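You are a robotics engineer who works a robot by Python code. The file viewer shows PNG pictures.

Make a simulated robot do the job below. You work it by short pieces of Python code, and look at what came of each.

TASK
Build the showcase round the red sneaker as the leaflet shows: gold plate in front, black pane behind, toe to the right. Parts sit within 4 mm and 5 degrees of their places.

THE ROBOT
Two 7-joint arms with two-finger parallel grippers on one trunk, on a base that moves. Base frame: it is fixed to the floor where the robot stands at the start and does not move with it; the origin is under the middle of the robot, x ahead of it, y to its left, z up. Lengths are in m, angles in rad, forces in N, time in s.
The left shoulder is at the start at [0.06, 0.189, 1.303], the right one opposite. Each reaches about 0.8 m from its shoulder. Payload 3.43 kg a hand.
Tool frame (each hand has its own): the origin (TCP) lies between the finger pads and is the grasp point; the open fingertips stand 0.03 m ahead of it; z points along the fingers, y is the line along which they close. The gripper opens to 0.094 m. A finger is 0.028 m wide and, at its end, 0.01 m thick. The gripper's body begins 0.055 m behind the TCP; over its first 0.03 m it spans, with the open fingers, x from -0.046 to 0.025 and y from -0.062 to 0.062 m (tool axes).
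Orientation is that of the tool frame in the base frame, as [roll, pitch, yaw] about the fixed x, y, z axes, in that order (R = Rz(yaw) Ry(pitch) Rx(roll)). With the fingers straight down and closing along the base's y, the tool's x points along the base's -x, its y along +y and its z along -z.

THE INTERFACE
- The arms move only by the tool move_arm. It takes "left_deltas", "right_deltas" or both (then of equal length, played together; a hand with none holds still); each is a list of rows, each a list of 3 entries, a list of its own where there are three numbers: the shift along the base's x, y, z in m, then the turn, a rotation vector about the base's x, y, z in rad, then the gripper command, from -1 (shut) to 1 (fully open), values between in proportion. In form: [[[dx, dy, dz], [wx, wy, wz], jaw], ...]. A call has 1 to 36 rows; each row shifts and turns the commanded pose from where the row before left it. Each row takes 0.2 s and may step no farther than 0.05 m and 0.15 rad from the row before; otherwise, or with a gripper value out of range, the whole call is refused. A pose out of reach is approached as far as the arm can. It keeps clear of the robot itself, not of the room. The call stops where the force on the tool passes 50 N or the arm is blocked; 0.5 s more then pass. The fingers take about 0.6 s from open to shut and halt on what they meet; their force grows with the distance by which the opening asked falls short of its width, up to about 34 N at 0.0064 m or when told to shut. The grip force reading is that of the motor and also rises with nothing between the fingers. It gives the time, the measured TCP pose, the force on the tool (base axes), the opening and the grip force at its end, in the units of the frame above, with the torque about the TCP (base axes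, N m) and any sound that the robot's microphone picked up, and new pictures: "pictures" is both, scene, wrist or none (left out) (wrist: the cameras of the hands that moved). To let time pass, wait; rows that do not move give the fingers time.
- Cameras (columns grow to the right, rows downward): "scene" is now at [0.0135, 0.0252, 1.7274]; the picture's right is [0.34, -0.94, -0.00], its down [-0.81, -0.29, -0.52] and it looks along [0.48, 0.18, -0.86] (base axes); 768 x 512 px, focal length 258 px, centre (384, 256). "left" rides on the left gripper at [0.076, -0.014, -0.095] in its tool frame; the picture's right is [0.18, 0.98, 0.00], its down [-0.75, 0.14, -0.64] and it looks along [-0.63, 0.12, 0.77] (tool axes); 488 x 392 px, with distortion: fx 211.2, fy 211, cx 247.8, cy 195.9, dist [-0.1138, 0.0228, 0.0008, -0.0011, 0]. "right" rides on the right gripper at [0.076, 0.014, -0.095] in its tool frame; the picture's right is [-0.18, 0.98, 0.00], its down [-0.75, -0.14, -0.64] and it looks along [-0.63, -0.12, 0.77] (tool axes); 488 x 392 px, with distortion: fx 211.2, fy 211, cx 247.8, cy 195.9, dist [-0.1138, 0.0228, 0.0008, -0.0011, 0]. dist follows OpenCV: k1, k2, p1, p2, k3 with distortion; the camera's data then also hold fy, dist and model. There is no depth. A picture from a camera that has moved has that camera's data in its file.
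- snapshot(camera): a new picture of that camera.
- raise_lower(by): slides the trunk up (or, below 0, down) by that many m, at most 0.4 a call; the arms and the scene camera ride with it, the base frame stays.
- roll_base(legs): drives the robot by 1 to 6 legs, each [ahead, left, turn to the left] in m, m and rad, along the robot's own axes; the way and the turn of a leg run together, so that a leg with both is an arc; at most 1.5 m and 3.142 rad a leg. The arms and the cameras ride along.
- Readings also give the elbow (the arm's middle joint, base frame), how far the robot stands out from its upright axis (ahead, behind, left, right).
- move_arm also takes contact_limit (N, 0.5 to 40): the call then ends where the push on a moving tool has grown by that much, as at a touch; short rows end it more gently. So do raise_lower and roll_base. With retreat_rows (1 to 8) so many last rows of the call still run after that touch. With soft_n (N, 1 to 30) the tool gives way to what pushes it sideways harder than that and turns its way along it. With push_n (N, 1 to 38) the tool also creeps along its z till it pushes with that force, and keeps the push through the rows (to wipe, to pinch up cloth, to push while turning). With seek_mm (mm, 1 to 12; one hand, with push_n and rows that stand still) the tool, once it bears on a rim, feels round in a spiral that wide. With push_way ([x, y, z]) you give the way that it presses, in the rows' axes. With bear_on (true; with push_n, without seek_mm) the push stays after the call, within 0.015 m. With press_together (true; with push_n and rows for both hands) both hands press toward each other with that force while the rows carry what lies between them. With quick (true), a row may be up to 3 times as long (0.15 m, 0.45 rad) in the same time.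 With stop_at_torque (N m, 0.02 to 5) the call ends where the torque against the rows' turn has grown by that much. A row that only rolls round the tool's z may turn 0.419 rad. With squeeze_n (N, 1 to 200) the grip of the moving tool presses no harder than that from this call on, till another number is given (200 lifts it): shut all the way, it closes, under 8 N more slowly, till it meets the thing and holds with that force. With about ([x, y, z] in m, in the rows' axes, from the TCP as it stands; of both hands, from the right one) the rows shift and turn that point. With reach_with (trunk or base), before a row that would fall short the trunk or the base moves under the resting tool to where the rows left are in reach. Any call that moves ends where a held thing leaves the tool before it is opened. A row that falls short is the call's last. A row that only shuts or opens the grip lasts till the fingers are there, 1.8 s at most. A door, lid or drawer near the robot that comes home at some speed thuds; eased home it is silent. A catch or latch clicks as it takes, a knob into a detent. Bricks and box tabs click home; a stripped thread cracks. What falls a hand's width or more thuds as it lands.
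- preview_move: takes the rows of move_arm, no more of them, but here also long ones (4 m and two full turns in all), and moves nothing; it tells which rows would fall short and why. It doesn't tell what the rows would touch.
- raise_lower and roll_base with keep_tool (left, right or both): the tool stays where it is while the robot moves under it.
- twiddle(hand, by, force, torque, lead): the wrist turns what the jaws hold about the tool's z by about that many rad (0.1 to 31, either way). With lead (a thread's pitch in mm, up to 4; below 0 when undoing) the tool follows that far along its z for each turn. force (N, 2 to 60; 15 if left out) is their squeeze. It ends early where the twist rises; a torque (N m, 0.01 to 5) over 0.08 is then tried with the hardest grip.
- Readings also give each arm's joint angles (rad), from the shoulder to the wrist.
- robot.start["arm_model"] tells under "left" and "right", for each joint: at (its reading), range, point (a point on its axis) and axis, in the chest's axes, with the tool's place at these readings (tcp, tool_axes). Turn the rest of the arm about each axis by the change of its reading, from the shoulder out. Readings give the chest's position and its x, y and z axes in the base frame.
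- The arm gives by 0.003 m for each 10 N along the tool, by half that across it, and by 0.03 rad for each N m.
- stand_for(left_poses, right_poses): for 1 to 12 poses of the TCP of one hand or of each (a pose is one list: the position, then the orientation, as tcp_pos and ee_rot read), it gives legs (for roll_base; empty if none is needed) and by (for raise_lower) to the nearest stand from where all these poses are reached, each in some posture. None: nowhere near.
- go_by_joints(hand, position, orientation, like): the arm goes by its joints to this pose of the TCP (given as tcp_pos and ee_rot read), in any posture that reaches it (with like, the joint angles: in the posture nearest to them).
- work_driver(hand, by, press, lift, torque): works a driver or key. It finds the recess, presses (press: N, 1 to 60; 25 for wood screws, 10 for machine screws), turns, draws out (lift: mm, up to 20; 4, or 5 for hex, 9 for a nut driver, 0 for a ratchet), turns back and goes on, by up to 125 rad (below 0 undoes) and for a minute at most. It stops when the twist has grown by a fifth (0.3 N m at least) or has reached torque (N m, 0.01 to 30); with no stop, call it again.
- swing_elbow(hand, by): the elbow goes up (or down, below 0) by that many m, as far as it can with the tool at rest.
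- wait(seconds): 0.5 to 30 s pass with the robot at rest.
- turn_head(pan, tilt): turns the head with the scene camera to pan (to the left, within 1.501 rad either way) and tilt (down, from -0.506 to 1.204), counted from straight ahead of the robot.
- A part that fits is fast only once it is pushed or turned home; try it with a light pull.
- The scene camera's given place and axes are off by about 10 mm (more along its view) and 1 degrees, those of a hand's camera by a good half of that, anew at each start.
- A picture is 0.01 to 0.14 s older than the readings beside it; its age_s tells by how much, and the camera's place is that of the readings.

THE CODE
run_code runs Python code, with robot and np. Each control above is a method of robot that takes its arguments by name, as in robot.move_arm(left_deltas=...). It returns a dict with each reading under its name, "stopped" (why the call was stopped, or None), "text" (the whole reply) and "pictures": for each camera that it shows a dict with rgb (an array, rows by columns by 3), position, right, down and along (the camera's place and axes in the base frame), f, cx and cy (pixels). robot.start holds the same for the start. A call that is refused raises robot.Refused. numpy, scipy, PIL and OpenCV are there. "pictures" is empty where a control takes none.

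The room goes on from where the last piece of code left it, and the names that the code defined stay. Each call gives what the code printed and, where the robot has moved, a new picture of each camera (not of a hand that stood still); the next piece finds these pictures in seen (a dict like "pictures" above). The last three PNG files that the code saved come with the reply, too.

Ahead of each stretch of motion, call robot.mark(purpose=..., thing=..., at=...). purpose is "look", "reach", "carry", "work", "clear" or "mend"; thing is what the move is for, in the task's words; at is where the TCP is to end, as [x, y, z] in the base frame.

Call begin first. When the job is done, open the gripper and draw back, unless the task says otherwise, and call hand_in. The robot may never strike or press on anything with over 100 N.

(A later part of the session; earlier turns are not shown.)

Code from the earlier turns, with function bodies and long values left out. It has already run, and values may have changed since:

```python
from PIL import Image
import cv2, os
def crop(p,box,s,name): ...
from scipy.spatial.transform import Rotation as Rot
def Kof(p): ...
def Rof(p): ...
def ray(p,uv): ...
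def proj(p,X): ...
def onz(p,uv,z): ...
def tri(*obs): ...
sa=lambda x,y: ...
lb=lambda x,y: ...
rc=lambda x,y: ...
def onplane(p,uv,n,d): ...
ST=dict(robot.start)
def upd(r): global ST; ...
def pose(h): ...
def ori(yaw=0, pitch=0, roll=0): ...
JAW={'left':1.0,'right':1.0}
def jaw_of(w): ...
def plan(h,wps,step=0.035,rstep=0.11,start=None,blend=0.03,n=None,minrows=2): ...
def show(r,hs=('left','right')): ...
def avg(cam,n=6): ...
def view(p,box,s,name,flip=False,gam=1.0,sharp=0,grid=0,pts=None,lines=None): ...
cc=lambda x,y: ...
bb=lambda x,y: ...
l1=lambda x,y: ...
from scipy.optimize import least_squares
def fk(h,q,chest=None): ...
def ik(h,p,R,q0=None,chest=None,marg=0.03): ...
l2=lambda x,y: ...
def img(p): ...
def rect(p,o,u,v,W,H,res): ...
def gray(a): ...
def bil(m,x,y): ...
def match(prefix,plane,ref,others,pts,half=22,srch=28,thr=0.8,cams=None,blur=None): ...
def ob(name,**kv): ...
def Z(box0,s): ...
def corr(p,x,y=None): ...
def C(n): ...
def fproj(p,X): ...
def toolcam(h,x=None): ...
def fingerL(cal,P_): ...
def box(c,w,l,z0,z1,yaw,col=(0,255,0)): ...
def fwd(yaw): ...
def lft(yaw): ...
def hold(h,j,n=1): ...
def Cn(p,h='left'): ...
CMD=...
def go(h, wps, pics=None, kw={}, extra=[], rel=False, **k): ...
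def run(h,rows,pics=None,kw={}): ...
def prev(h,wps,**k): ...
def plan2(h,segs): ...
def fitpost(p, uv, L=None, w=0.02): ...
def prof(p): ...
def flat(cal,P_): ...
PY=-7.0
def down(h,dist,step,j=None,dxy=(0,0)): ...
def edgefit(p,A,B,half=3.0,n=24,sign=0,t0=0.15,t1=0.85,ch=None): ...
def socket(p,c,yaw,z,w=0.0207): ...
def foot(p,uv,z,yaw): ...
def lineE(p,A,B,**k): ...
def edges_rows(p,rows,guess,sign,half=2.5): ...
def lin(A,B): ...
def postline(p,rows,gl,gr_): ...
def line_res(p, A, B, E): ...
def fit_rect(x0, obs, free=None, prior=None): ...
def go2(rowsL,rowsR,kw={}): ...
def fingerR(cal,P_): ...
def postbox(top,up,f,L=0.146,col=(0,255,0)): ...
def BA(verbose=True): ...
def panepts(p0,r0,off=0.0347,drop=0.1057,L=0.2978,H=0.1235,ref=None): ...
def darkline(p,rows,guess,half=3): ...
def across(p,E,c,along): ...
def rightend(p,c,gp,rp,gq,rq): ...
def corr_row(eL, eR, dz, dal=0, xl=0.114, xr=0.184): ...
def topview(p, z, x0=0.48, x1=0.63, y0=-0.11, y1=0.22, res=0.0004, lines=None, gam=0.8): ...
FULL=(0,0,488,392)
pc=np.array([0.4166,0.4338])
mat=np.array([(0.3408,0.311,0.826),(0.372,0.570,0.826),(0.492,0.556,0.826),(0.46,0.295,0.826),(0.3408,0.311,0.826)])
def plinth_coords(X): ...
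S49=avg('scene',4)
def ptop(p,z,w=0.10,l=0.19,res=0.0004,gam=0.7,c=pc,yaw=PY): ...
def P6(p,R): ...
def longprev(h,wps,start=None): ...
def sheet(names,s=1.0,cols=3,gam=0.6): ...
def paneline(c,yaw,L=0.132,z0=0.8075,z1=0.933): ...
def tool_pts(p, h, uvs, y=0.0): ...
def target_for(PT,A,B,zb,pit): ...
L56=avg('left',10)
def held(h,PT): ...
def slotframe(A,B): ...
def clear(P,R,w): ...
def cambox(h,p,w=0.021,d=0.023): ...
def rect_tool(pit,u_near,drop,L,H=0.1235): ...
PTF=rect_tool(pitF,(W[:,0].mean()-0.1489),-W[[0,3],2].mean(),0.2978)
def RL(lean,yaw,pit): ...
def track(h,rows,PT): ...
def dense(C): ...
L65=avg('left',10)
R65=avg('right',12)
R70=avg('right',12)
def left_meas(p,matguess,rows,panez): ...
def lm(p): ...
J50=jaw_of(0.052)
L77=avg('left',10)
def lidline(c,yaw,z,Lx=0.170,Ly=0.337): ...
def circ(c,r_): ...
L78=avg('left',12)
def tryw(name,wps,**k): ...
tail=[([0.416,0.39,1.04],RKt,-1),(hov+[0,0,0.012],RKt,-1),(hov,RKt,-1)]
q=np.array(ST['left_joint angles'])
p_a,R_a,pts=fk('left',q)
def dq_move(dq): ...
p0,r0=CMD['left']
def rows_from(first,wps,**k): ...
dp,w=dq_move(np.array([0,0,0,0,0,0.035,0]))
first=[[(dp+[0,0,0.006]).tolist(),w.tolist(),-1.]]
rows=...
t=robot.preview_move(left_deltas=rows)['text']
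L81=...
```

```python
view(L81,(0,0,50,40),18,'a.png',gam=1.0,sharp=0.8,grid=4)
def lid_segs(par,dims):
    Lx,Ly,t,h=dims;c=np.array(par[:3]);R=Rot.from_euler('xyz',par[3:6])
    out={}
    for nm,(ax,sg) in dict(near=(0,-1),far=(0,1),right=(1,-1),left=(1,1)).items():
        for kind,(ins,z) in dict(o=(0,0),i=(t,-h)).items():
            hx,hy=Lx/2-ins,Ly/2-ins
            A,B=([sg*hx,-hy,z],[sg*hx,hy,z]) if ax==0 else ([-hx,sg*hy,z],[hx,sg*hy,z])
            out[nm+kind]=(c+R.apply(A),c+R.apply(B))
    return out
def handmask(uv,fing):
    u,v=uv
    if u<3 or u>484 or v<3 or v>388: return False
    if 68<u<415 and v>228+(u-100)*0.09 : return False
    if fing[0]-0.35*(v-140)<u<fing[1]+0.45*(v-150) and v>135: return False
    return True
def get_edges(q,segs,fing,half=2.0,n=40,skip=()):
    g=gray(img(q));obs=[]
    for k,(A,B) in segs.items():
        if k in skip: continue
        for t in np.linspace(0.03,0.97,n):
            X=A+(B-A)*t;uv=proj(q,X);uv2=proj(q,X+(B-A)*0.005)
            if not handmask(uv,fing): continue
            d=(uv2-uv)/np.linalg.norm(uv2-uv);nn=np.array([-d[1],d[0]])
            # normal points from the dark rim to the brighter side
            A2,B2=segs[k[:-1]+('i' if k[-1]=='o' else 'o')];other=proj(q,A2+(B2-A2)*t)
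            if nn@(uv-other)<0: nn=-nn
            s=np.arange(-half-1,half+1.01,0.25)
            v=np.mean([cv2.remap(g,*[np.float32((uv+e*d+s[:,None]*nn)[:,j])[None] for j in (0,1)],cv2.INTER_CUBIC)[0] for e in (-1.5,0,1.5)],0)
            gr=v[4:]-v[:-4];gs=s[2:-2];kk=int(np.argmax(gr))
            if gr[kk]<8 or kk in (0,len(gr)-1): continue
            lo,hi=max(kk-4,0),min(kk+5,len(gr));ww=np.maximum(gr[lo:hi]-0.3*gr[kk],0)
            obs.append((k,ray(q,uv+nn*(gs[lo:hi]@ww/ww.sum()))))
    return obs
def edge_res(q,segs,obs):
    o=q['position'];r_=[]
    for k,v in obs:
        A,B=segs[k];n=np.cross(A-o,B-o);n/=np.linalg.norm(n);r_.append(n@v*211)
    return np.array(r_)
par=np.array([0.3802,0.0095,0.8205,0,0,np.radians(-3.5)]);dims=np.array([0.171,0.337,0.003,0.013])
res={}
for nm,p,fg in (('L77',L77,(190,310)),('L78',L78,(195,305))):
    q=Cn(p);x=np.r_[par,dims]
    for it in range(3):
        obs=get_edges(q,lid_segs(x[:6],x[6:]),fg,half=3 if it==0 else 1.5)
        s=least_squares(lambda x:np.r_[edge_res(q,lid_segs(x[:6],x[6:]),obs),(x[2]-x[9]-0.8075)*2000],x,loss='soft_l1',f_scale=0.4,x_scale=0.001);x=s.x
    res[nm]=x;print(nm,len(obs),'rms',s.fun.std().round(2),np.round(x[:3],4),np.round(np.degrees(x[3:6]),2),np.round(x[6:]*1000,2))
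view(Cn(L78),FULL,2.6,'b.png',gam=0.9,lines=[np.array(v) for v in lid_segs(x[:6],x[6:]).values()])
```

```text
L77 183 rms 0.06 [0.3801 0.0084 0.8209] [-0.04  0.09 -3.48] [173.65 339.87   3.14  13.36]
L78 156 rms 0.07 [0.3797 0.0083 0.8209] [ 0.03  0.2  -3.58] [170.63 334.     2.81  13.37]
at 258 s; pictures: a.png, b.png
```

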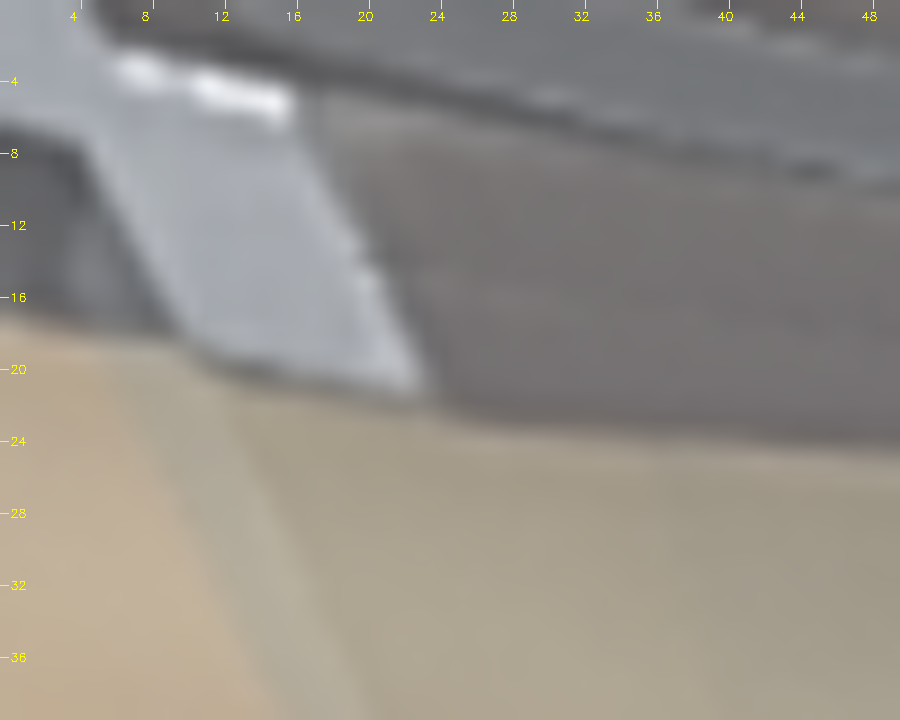

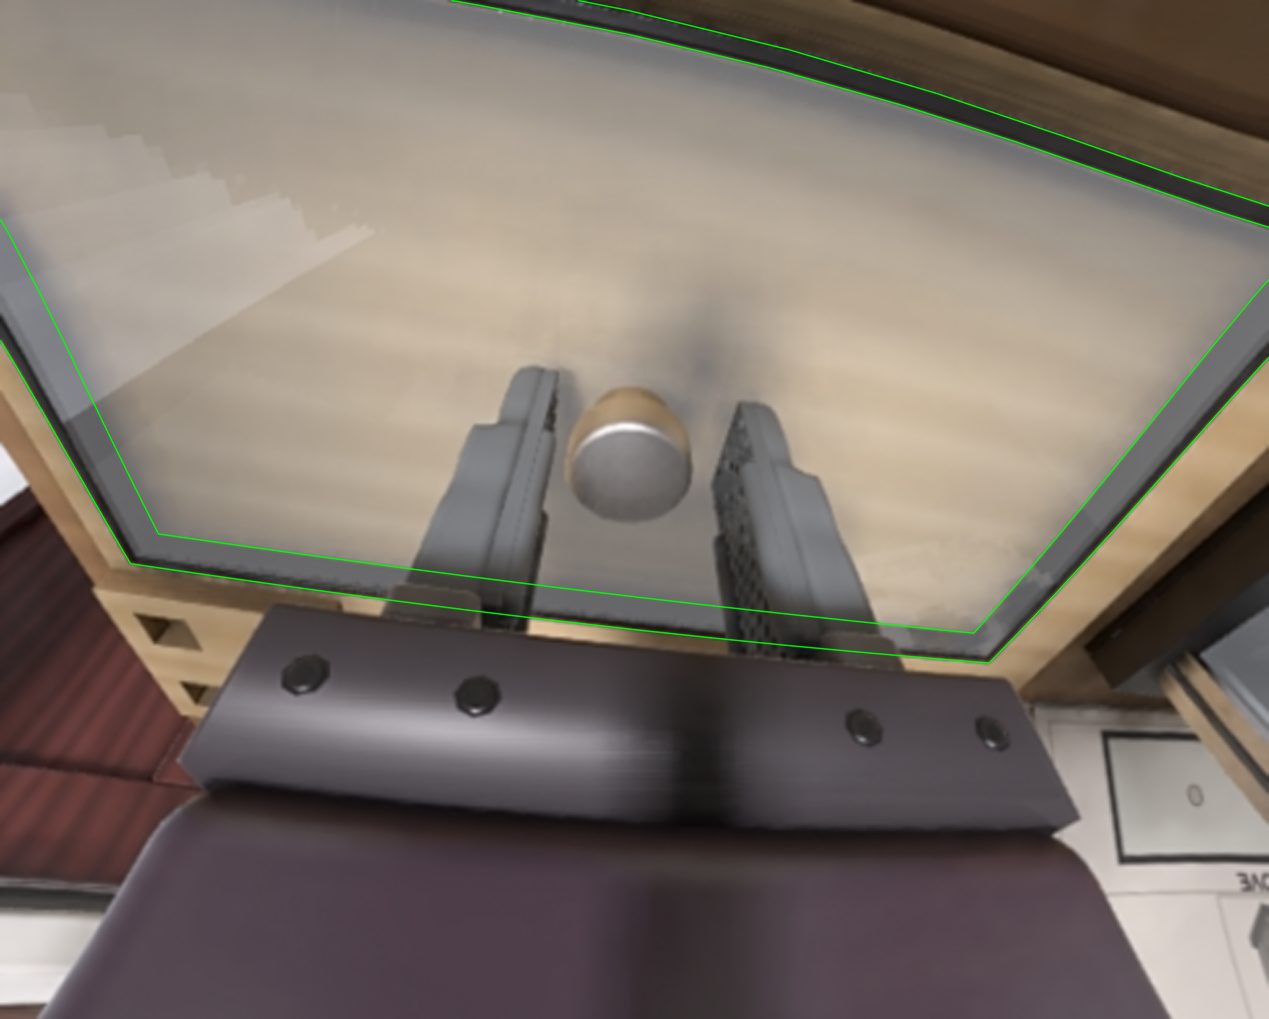

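```python
def fit_lid(p,dims,x0,fg=(205,295)):
    q=Cn(p);x=np.array(x0,float)
    for it in range(3):
        obs=get_edges(q,lid_segs(x,dims),fg,half=3.5 if it==0 else 1.5)
        s=least_squares(lambda x:edge_res(q,lid_segs(x,dims),obs),x,loss='soft_l1',f_scale=0.3,x_scale=0.001);x=s.x
    return x,s.fun.std(),len(obs)
q=Cn(L81)
picks=[((1,-1),(-10,-10),(63.7,183.9)),((1,-1),(-10,10),(83.3,186.0)),((1,-1),(10,-10),(70.8,199.0)),((1,-1),(10,10),(89,201.3)),
       ((1,1),(-10,-10),(367.6,224.3)),((1,1),(-10,10),(382.7,225.4)),((1,1),(10,10),(374.2,236.8)),((1,1),(10,-10),(359.5,235.2)),
       ((-1,1),(-10,-10),(467.7,85.2)),((-1,1),(10,-10),(449.0,111.8)),((-1,1),(10,10),(467.5,117.5)),
       ((-1,-1),(10,10),(24.0,21.8)),((-1,-1),(2.2,10),(16.3,4.0)),((-1,-1),(10,2.2),(10.4,19.3)),((-1,-1),(5,2.2),(4.3,7.3))]
cen={}
for k,o,uv in picks:
    X=onz(q,uv,0.9505)-(o[0]*fwd(PY)+o[1]*lft(PY))/1000;cen.setdefault(k,[]).append(plinth_coords(X)*1000)
for k in cen: print(k,np.round(np.mean(cen[k],0),2),np.round(np.std(cen[k],0),2))
def fit_posts(q,picks,Sy=0.311,tp=0.3):
    def f(x):
        R=Rot.from_euler('xyz',x[3:6]);X=np.array([x[:3]+R.apply([k[0]*x[6]/2+o[0]/1000,k[1]*Sy/2+o[1]/1000,0]) for k,o,uv in picks])
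        return np.r_[(proj(q,X)-np.array([uv for k,o,uv in picks])).ravel(),np.degrees(x[3:5])/tp*0.6]
    s=least_squares(f,[0.416,0.4338,0.9505,0,0,np.radians(-7),0.1435],x_scale=0.001);return s.x,s.fun
for tp in (0.02,0.3,5):
    xp,fu=fit_posts(q,picks,tp=tp);print('posts',tp,np.round(plinth_coords(xp[:3])*1000,2),round(xp[2],4),np.round(np.degrees(xp[3:6]),2),round(xp[6]*1000,2),'rms',fu.std().round(2))
P_,R_=pose('left')
for sc in (0.3365,0.339,0.342):
    dims=res['L77'][6:]*sc/res['L77'][7]
    x,rms,n=fit_lid(L81,dims,[P_[0]-0.0005,P_[1]-0.001,P_[2]-0.033,0,0,np.radians(-7.2)])
    R=Rot.from_euler('xyz',x[3:6]);bc=x[:3]+R.apply([0,0,-dims[3]])
    print('lid',np.round(dims*1000,1),'bottom centre',np.round(plinth_coords(bc)*1000,2),round(bc[2],4),np.round(np.degrees(x[3:6]),2),round(rms,2),n)
```

```text
(1, -1) [  71.97 -154.5 ] [0.52 0.29]
(1, 1) [ 71.46 154.66] [0.72 0.53]
(-1, 1) [-72.16 154.88] [0.29 0.35]
(-1, -1) [ -71.84 -154.77] [0.18 0.29]
posts 0.02 [0.33 0.15] 0.9497 [ 0.    0.   -6.93] 144.57 rms 0.44
posts 0.3 [0.36 0.14] 0.9497 [ 0.01  0.06 -6.93] 144.6 rms 0.44
posts 5 [0.37 0.15] 0.9497 [ 0.01  0.08 -6.93] 144.61 rms 0.44
lid [171.9 336.5   3.1  13.2] bottom centre [-1.25 -0.08] 0.9607 [-0.5   0.27 -7.12] 0.11 186
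lid [173.2 339.    3.1  13.3] bottom centre [-0.7   0.02] 0.9596 [-0.5   0.26 -7.12] 0.11 186
lid [174.7 342.    3.2  13.4] bottom centre [-0.05  0.13] 0.9584 [-0.5   0.27 -7.12] 0.11 186
at 258 s; pictures: none, as the robot has not moved
```

```python
LD=res['L77'][6:]*0.3403/res['L77'][7]
d=0.0006*fwd(PY)-0.0003*lft(PY)+[0,0,-0.006];wv=0.0075*fwd(PY)-0.003*lft(PY)+[0,0,0.002]
r=run('left',[[(d*0.55).tolist(),(wv*0.55).tolist(),-1.],[(d*0.45).tolist(),(wv*0.45).tolist(),-1.]]+hold('left',-1,1))
L82=avg('left',14)
def track_picks(p0,picks,p1,w=9):
    # follow each post's top from picture p0 to p1 (warped by the known poses, then matched)
    q0,q1=Cn(p0),Cn(p1);g0=gray(img(q0)).astype(np.float32);g1=gray(img(q1)).astype(np.float32);out=[]
    for k in set(a[0] for a in picks):
        pk=[a for a in picks if a[0]==k];Xs=np.array([onz(q0,a[2],0.9505) for a in pk]);c=Xs.mean(0)
        rr=0.007 if k!=(-1,-1) else 0.004
        G_=np.array([c+a*fwd(PY)+b*lft(PY) for a in np.linspace(-rr*1.6,rr*1.6,25) for b in np.linspace(-rr*1.6,rr*1.6,25)])
        u0=proj(q0,G_);u1=proj(q1,G_);ok=(u0>1).all(1)&(u1>3).all(1)&(u0[:,0]<486)&(u1[:,0]<483)
        if ok.sum()<80: continue
        sm=lambda g,u:cv2.remap(g,np.float32(u[:,0])[None],np.float32(u[:,1])[None],cv2.INTER_LINEAR)[0]
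        t0=sm(g0,u0[ok]);best=max(((np.corrcoef(t0,sm(g1,u1[ok]+[dx,dy]))[0,1],dx,dy) for dx in np.arange(-4,4.01,0.2) for dy in np.arange(-4,4.01,0.2)))
        print(k,np.round(best,2),ok.sum())
        out+=[(k,a[1],proj(q1,X)+best[1:]) for a,X in zip(pk,Xs)]
    return out
def lid_error(p,pk):
    xp,fu=fit_posts(Cn(p),pk,tp=0.3);P_,R_=pose('left')
    x,rms,n=fit_lid(p,LD,[P_[0]-0.0013,P_[1]-0.0002,P_[2]-0.0333,0,0,np.radians(-7)])
    R=Rot.from_euler('xyz',x[3:6]);bc=x[:3]+R.apply([0,0,-LD[3]])
    print('posts',np.round(plinth_coords(xp[:3])*1000,2),round(xp[2],4),np.round(np.degrees(xp[3:6]),2),'rms',fu.std().round(2))
    print('lid-posts mm',np.round((plinth_coords(bc)-plinth_coords(xp[:3]))*1000,2),'dz',round((bc[2]-xp[2])*1000,2),'deg',np.round(np.degrees(x[3:6]-xp[3:6]),2),'rms',round(rms,2),n)
pk82=track_picks(L81,picks,L82);lid_error(L82,pk82)
view(L82,FULL,2.6,'a.png',gam=0.7,sharp=0.5,pts=[a[2] for a in pk82])
```

```text
t 258.6 stopped None
left pos [0.4163 0.4324 0.9993] rot [-179.74   -0.57  172.86] F [0.1, 0.1, -2.6] T [0.02, 0.05, 0.04] w 0.029 g 33.6 
   q [0.63, 1.096, -0.19, 1.885, -0.009, 0.361, -0.747] elb [0.3155, 0.3559, 1.4468]
(-1, 1) [0.97 1.   0.4 ] 579
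(1, 1) [0.91 0.4  0.4 ] 625
(-1, -1) [ 0.99 -1.6  -0.4 ] 306
(1, -1) [ 0.96 -0.8   0.6 ] 625
posts [0.25 0.25] 0.9506 [-0.03 -0.   -6.95] rms 0.53
lid-posts mm [-0.95 -0.92] dz 3.15 deg [-0.32 -0.14 -0.17] rms 0.19 185
at 259 s; pictures: scene, left, a.png
```

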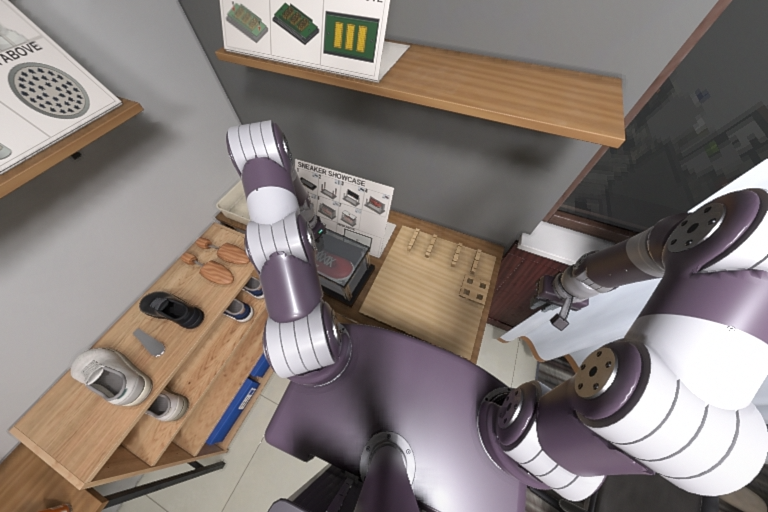

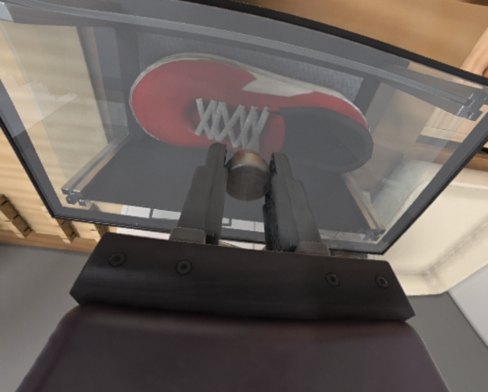

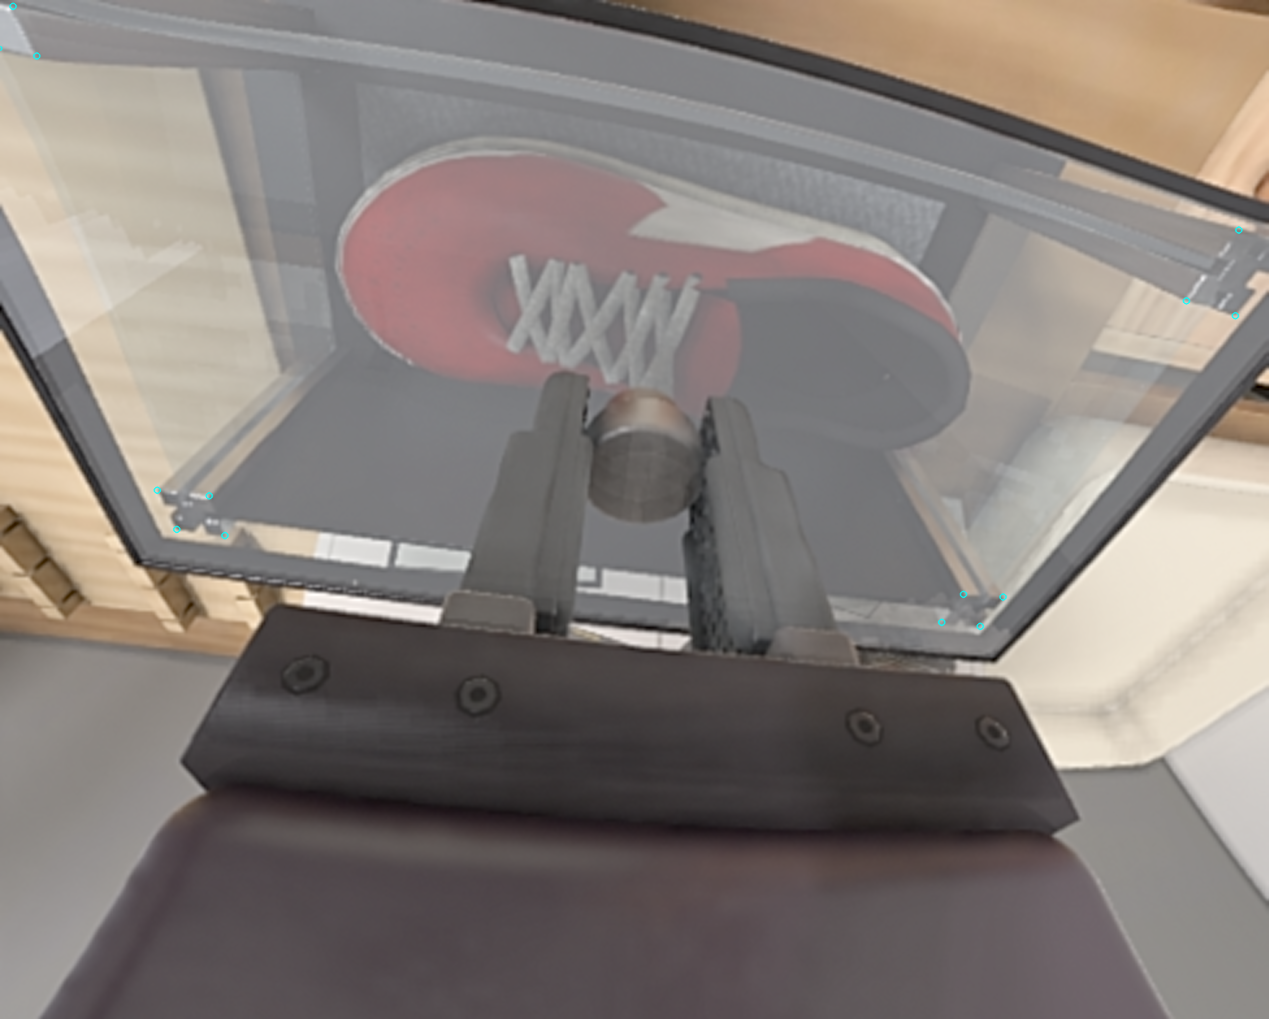

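```python
d=0.0008*fwd(PY)+0.0008*lft(PY)+[0,0,-0.0007];wv=0.002*fwd(PY)+[0,0,0.0015]
rows=[[d.tolist(),wv.tolist(),-1.]]+down('left',0.003,0.001)+down('left',0.014,0.002)
r=run('left',rows,kw=dict(contact_limit=3.5))
L83=avg('left',14)
pk83=track_picks(L81,picks,L83);lid_error(L83,pk83)
view(L83,FULL,2.6,'a.png',gam=0.7,sharp=0.5)
```

```text
t 261.2 stopped stopped in row 11 (left hand): the force on the tool changed by as much as was asked; the commanded pose now lies on the row's line, as far along as the tool got
left pos [0.4177 0.4324 0.9867] rot [179.97  -0.52 173.21] F [-0.1, -0.4, -2.2] T [-0.12, 0.09, -0.01] w 0.029 g 33.4 
   q [0.627, 1.124, -0.18, 1.862, -0.019, 0.339, -0.724] elb [0.3187, 0.3611, 1.4398]
(-1, 1) [ 0.61 -4.   -3.2 ] 298
(1, 1) [ 0.08 -4.   -4.  ] 625
(1, -1) [ 0.04  4.   -4.  ] 625
posts [-0.3   1.35] 0.9444 [-0.35  0.68 -7.46] rms 0.48
lid-posts mm [ 1.68 -1.12] dz -3.8 deg [ 0.22 -0.51  0.81] rms 0.19 180
at 261 s; pictures: scene, left, a.png
```

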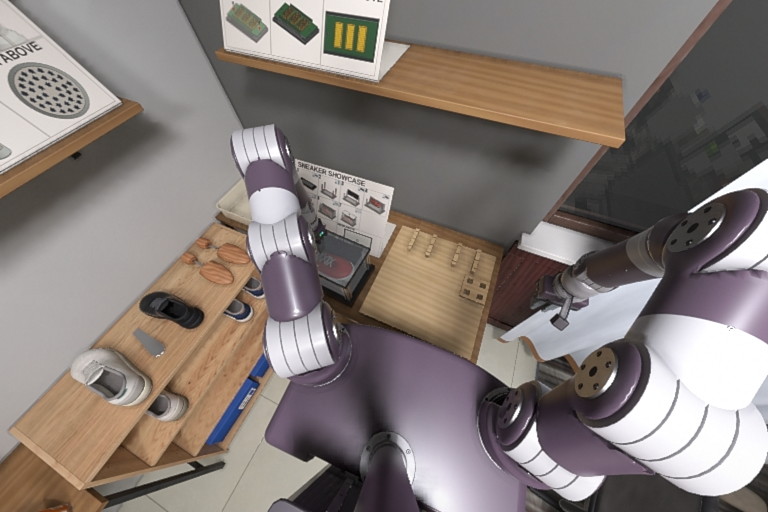

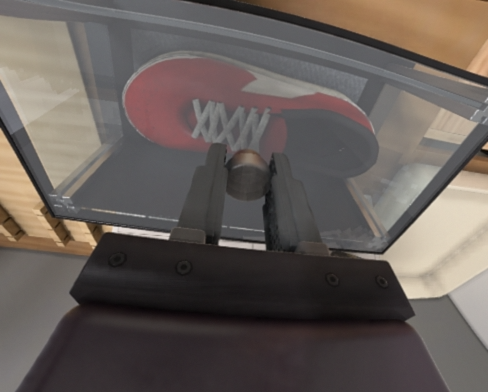

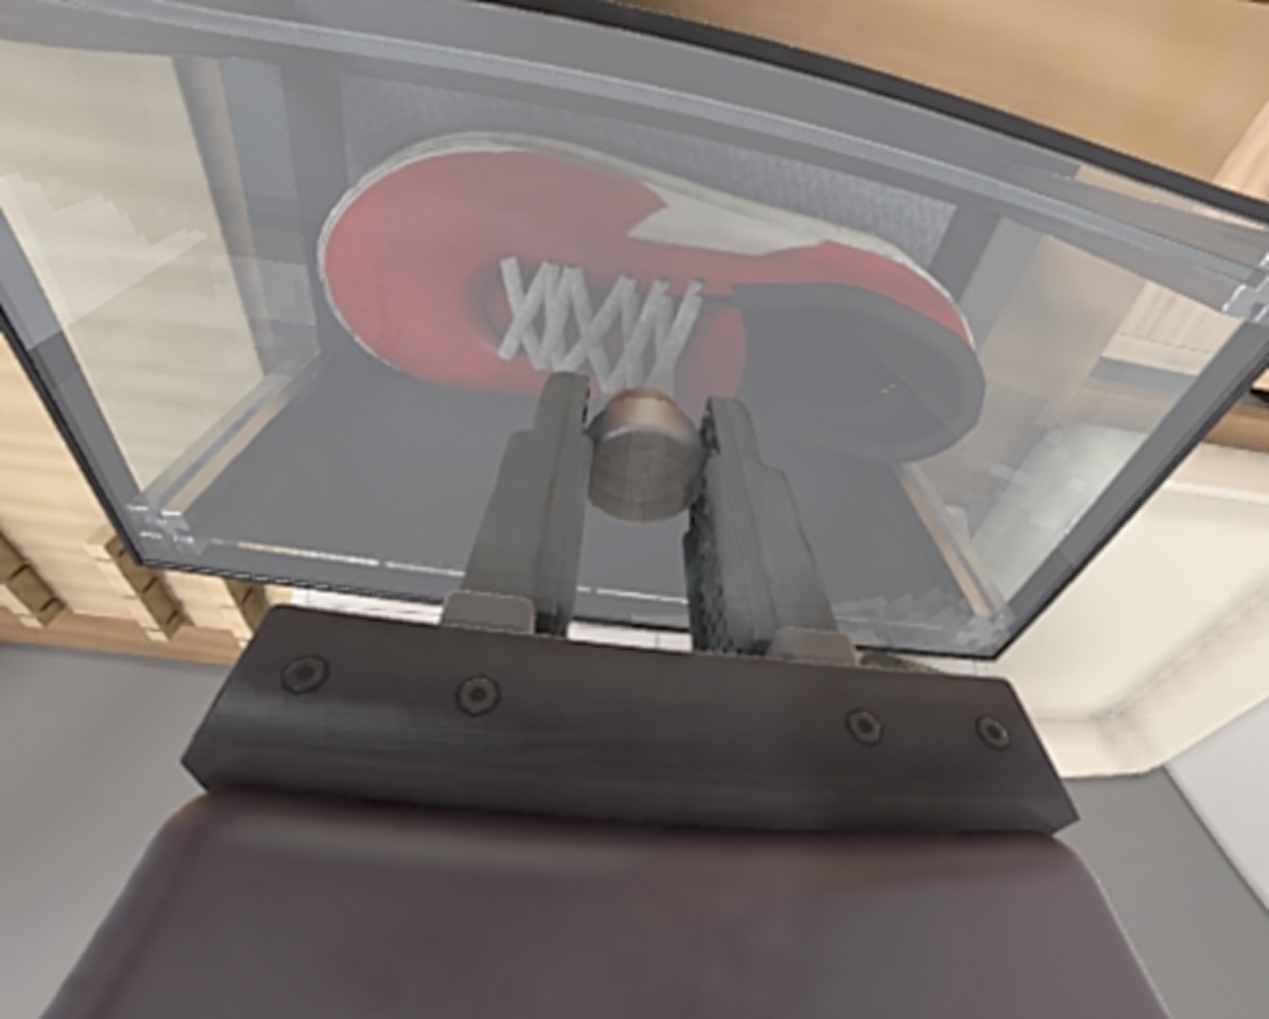

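```python
P_,R_=pose('left')
x,rms,n=fit_lid(L83,LD,[P_[0]-0.0013,P_[1]-0.0002,P_[2]-0.0333,0,0,np.radians(-7)]);print(plinth_coords(x[:3])*1000,x[2],np.degrees(x[3:6]),rms)
pl_=[]
for a_ in (-1,1):
    for b_ in (-1,1):
        c=np.r_[pc,0.9503]+(a_*0.0723+0.0003)*fwd(-6.94)+b_*0.1555*lft(-6.94)
        pl_.append(np.array([c+i*0.01*fwd(PY)+j*0.01*lft(PY) for i,j in ((-1,-1),(1,-1),(1,1),(-1,1),(-1,-1))]))
q=Cn(L83)
view(q,(35,175,95,230),16,'a.png',gam=1.0,sharp=0.8,lines=pl_)
view(q,(350,210,410,265),16,'b.png',gam=1.0,sharp=0.8,lines=pl_)
view(q,(428,70,488,140),14,'c.png',gam=1.0,sharp=0.8,lines=pl_)
```

```text
[1.4157 0.2635] 0.9539575810098998 [-0.1318  0.1699 -6.6508] 0.19047360732877958
at 261 s; pictures: a.png, b.png, c.png
```

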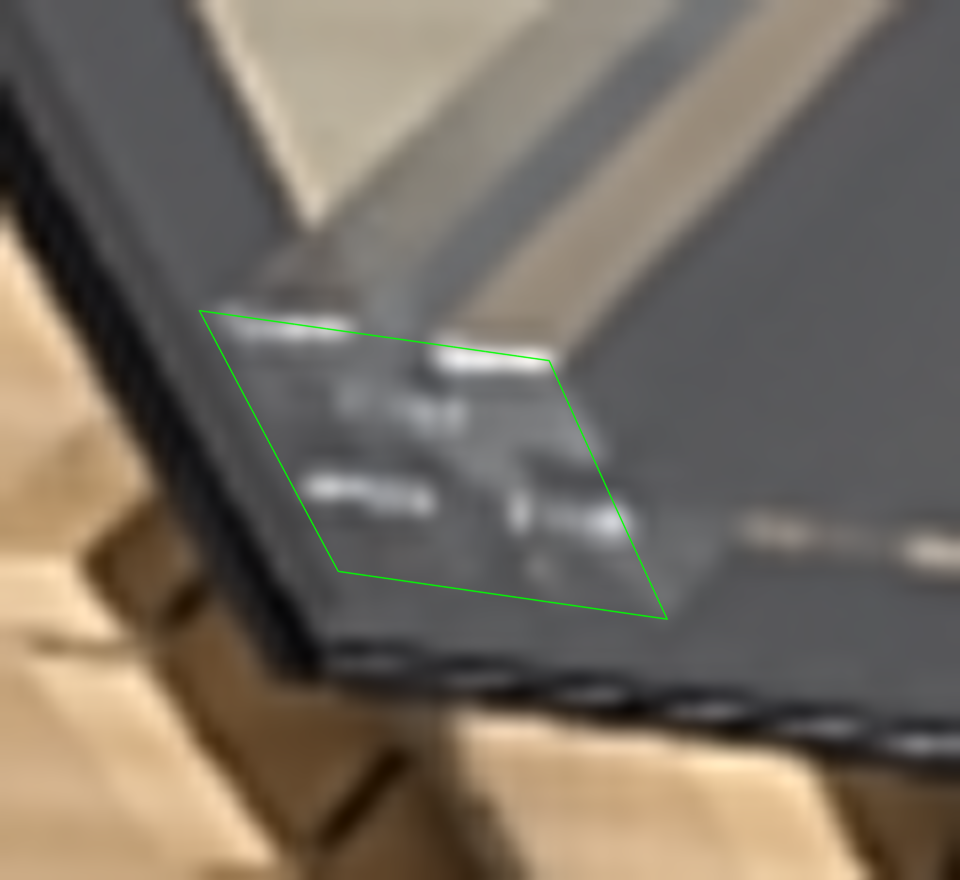

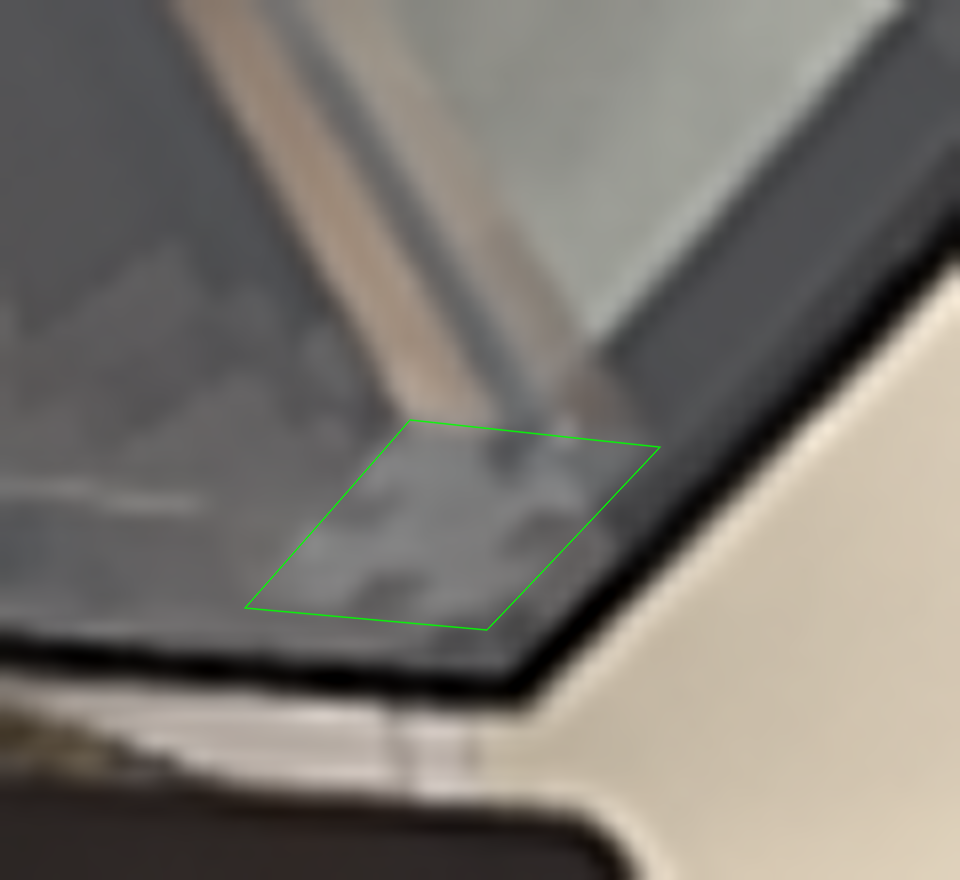

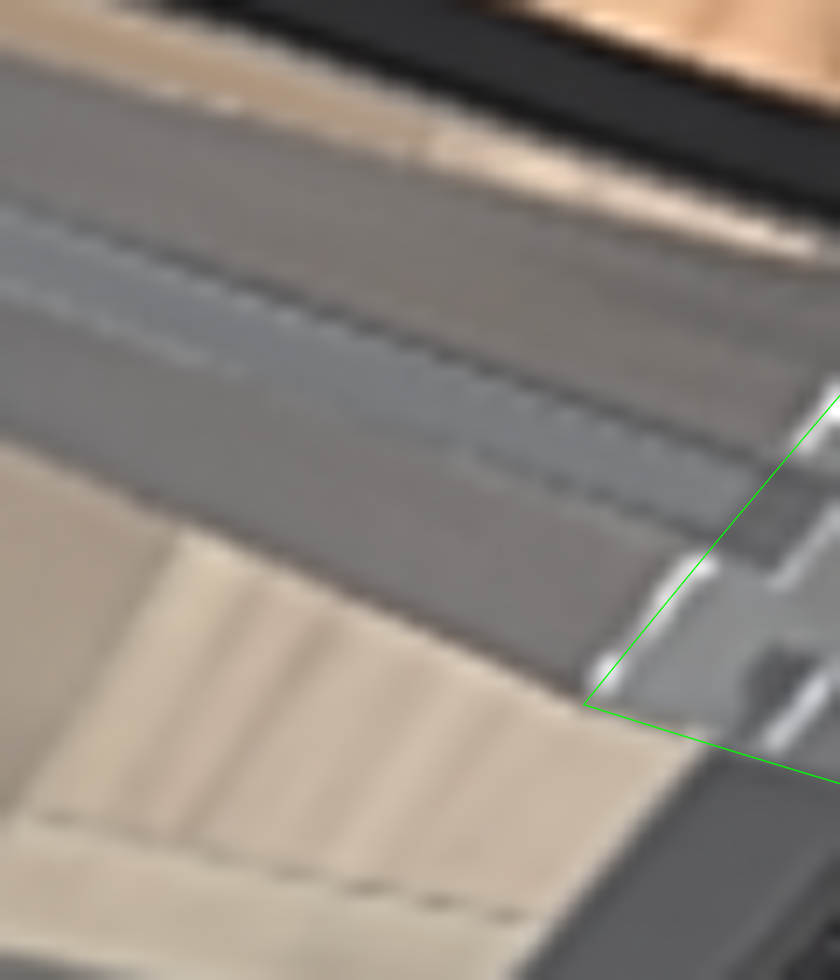

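```python
robot.mark(purpose='clear',thing='lid',at=[0.40,0.43,1.08])
rows=[[[0,0,-0.0005],[0,0,0],jaw_of(0.032)],[[0,0,0],[0,0,0],J50],[[0,0,0],[0,0,0],J50]]+[[[0,0,dz],[0,0,0],J50] for dz in (0.008,0.016)]+[[[-0.002,0,dz],[0,0,0],jaw_of(0.07)] for dz in (0.024,0.026,0.016)]
r=run('left',rows)
L84=avg('left',14)
x,rms,n=fit_lid(L84,LD,[0.4175,0.4338,0.9545,0,0,np.radians(-6.8)],fg=(165,330));print(plinth_coords(x[:3])*1000,x[2],np.degrees(x[3:6]),rms,n)
view(Cn(L84),FULL,2.6,'a.png',gam=0.8,sharp=0.5,lines=pl_+[mat])
```

```text
t 263.6 stopped None
left pos [0.411  0.4314 1.0772] rot [179.51  -0.8  173.26] F [0.0, -0.4, 0.0] T [0.0, -0.02, -0.01] w 0.07 g 0.0 
   q [0.632, 0.894, -0.209, 1.969, -0.031, 0.492, -0.721] elb [0.2829, 0.3365, 1.5064]
[ 2.4771 -0.1561] 0.9533750333986467 [ 0.1128  0.0594 -6.6275] 0.19345471482549725 221
at 264 s; pictures: scene, left, a.png
```

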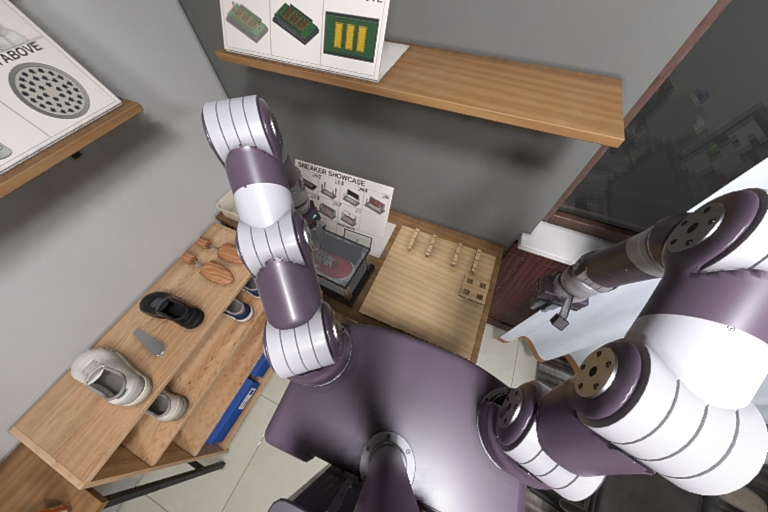

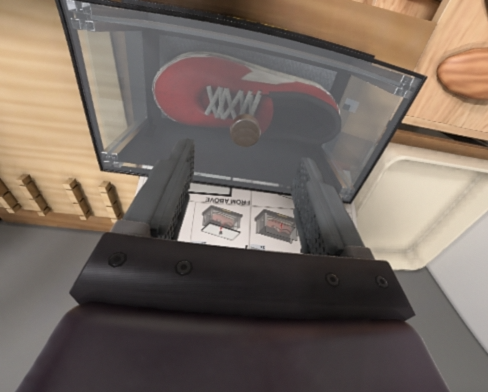

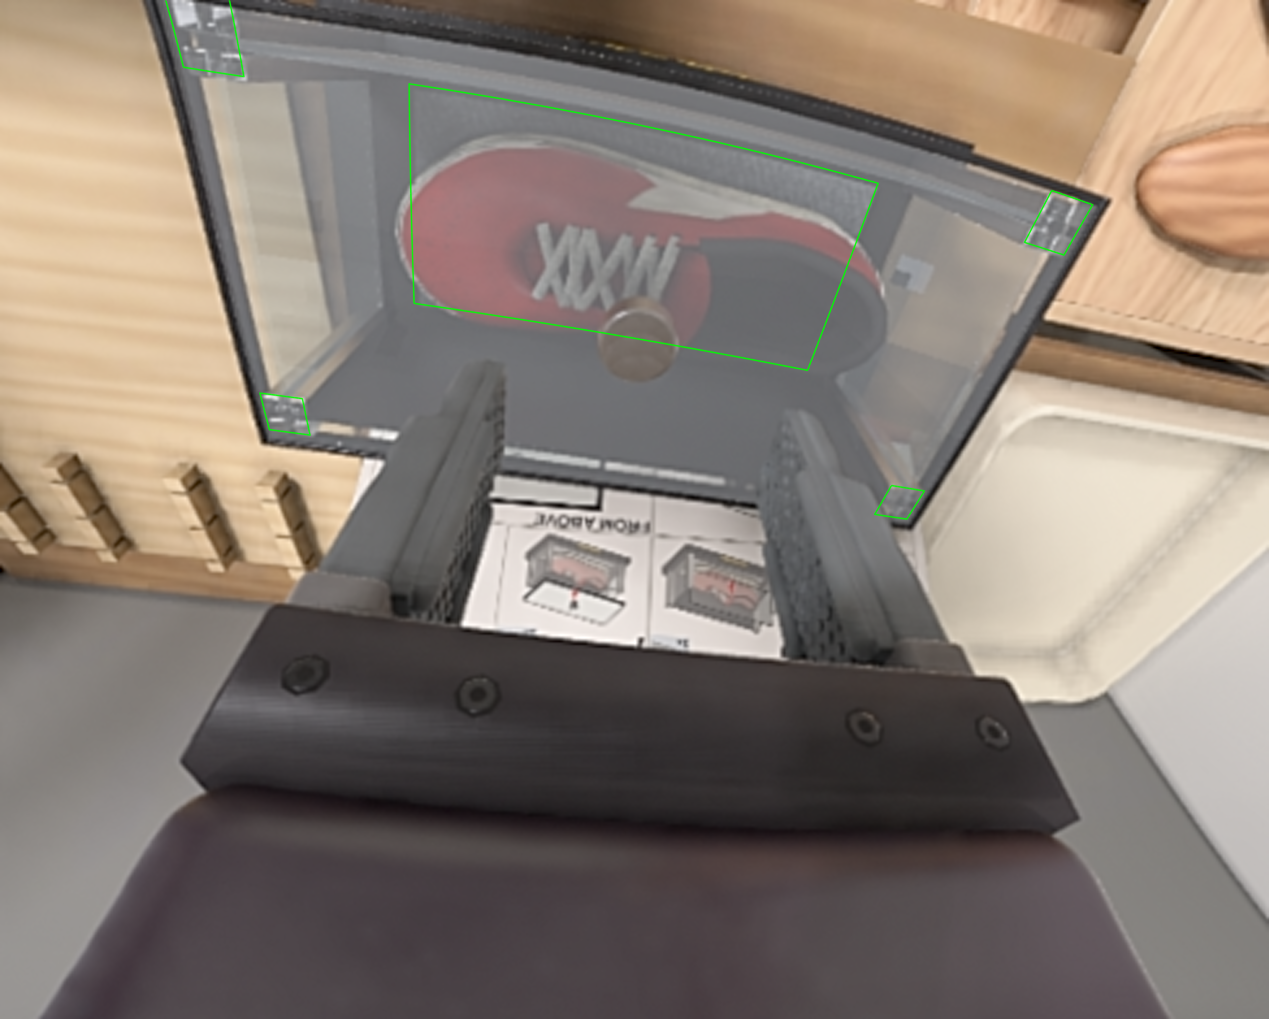

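```python
q=Cn(L84)
E=edgefit(q,proj(q,mat[0]),proj(q,(mat[0]+mat[1])/2),half=3,sign=0);print('mat front edge (nominal -60.6):',np.round(np.median([plinth_coords(onz(q,uv,0.826))[0]*1000 for uv in E]),1))
ims=[ptop(Cn(L56),0.84,gam=0.7)[:, :300],ptop(Cn(L65),0.84,gam=0.7)[:, :300],ptop(Cn(R65,'right'),0.85,gam=0.7)[:, 650:],ptop(Cn(R70,'right'),0.85,gam=0.7)[:, 650:]]
Image.fromarray(np.hstack(ims)).save('a.png')
ims=[ptop(Cn(L56),0.826,gam=0.7)[:, :300],ptop(Cn(L65),0.826,gam=0.7)[:, :300],ptop(Cn(R65,'right'),0.826,gam=0.7)[:, 650:],ptop(Cn(R70,'right'),0.826,gam=0.7)[:, 650:]]
Image.fromarray(np.hstack(ims)).save('b.png')
Image.fromarray(np.vstack([ptop(q,0.85,gam=1.0),ptop(Cn(L81),0.85,gam=1.0)])).save('c.png')
```

```text
mat front edge (nominal -60.6): -63.6
at 264 s; pictures: a.png, b.png, c.png
```

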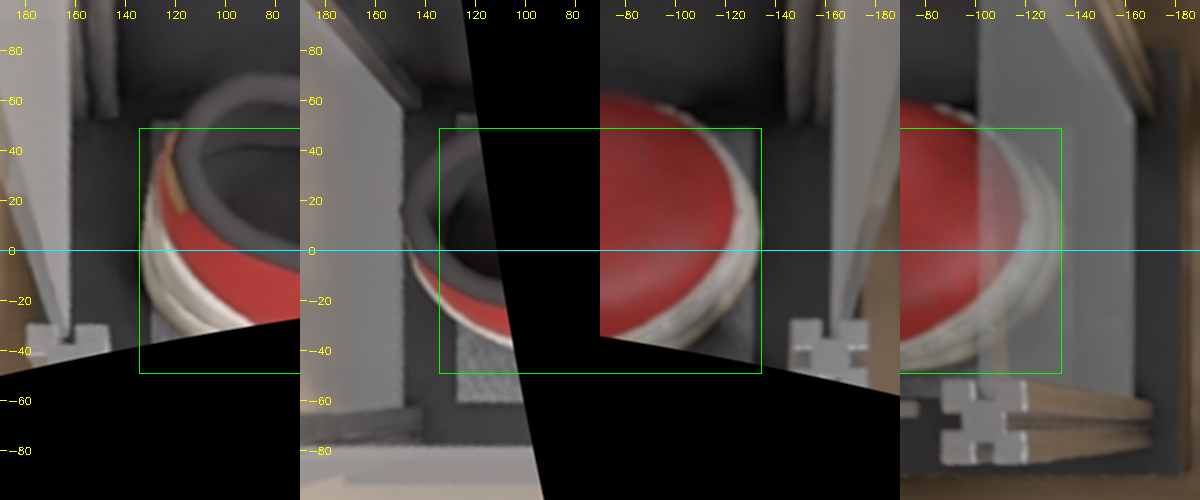

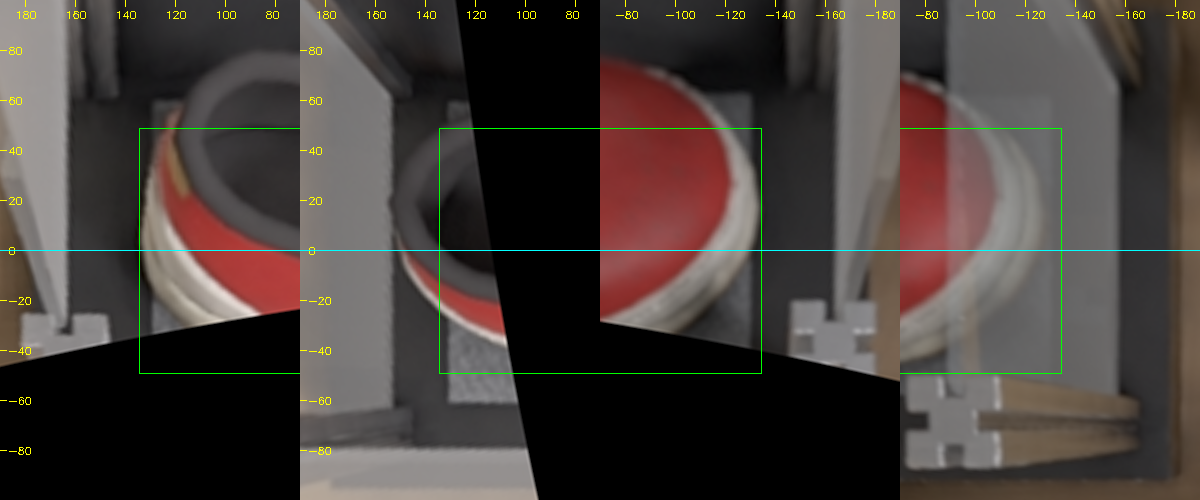

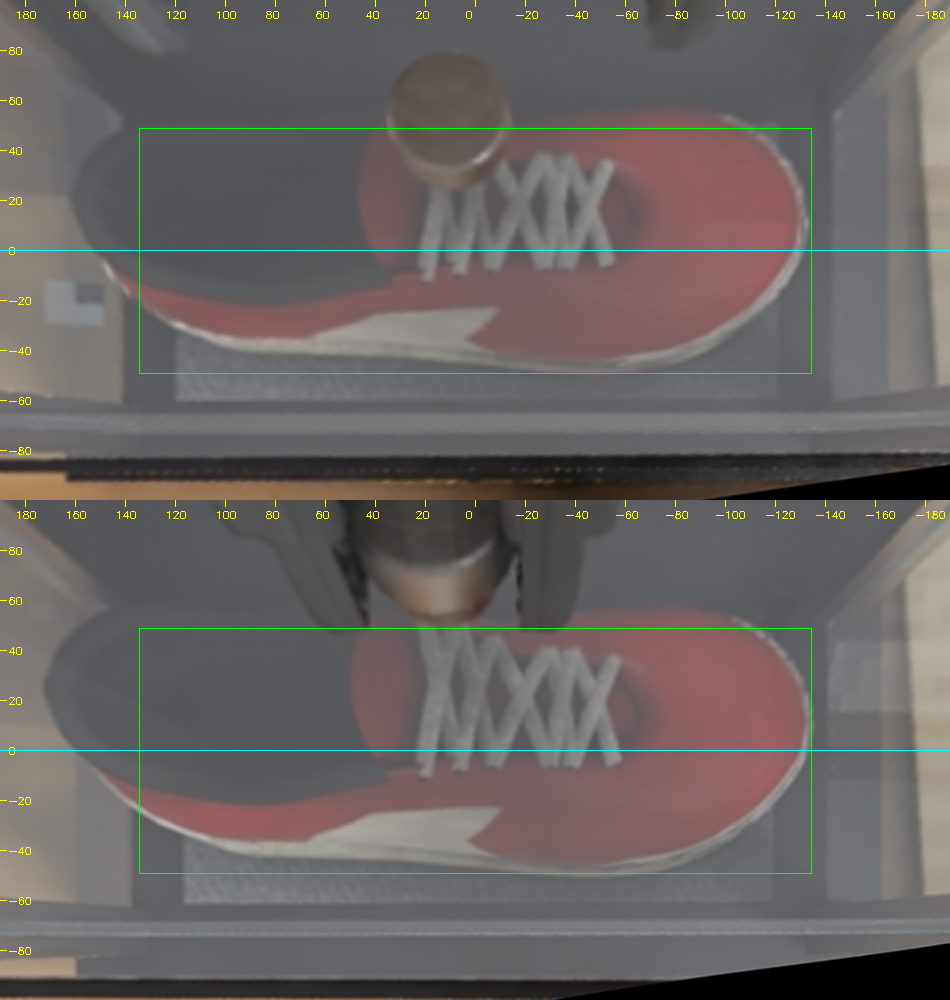

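```python
robot.mark(purpose='clear',thing='showcase',at=[0.40,0.17,1.14])
rowsL=plan('left',[([0.40,0.38,1.12],ori(-5,3),1.0),([0.40,0.17,1.14],ori(0,8),1.0)],start=CMD['left'],step=0.04)
rowsR=[[[0,0,0],[0,0,0],float(j)] for j in np.linspace(JAW['right'],1,6)[1:]]
n=max(len(rowsL),len(rowsR));t=robot.preview_move(left_deltas=rowsL,right_deltas=rowsR+hold('right',1,n-len(rowsR)))['text'];print(t)
if t.startswith('every'):
    r=go2(rowsL,rowsR)
    S85=avg('scene',10);L85=avg('left',8)
    view(S85,(250,150,420,320),6.5,'a.png',gam=0.8,sharp=0.6)
    view(L85,FULL,2.4,'b.png',gam=0.8,sharp=0.5)
    a=np.hstack([cv2.resize(p['rgb'][130:380,150:520],None,fx=2,fy=2,interpolation=cv2.INTER_CUBIC) for p in (S49,S85)]);Image.fromarray(a).save('c.png')
```

```text
every row is in reach
t 266.6 stopped None
left pos [0.3984 0.1717 1.1391] rot [ 179.68    7.73 -179.97] F [0.9, -0.7, 0.3] T [0.02, 0.01, 0.02] w 0.0937 g 0.0 
   q [-0.065, 0.461, -0.108, 2.423, -0.063, 0.23, 0.127] elb [0.2406, 0.178, 1.5835]
right pos [ 0.3996 -0.2715  1.0914] rot [-179.91    4.93 -179.74] F [0.3, 0.9, 0.1] T [-0.04, 0.02, -0.01] w 0.0939 g 0.0 
   q [0.267, 0.236, 0.627, 1.909, 0.077, 0.286, -0.344] elb [0.2585, -0.2377, 1.5351]
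at 267 s; pictures: scene, right, left, a.png, b.png, c.png
```

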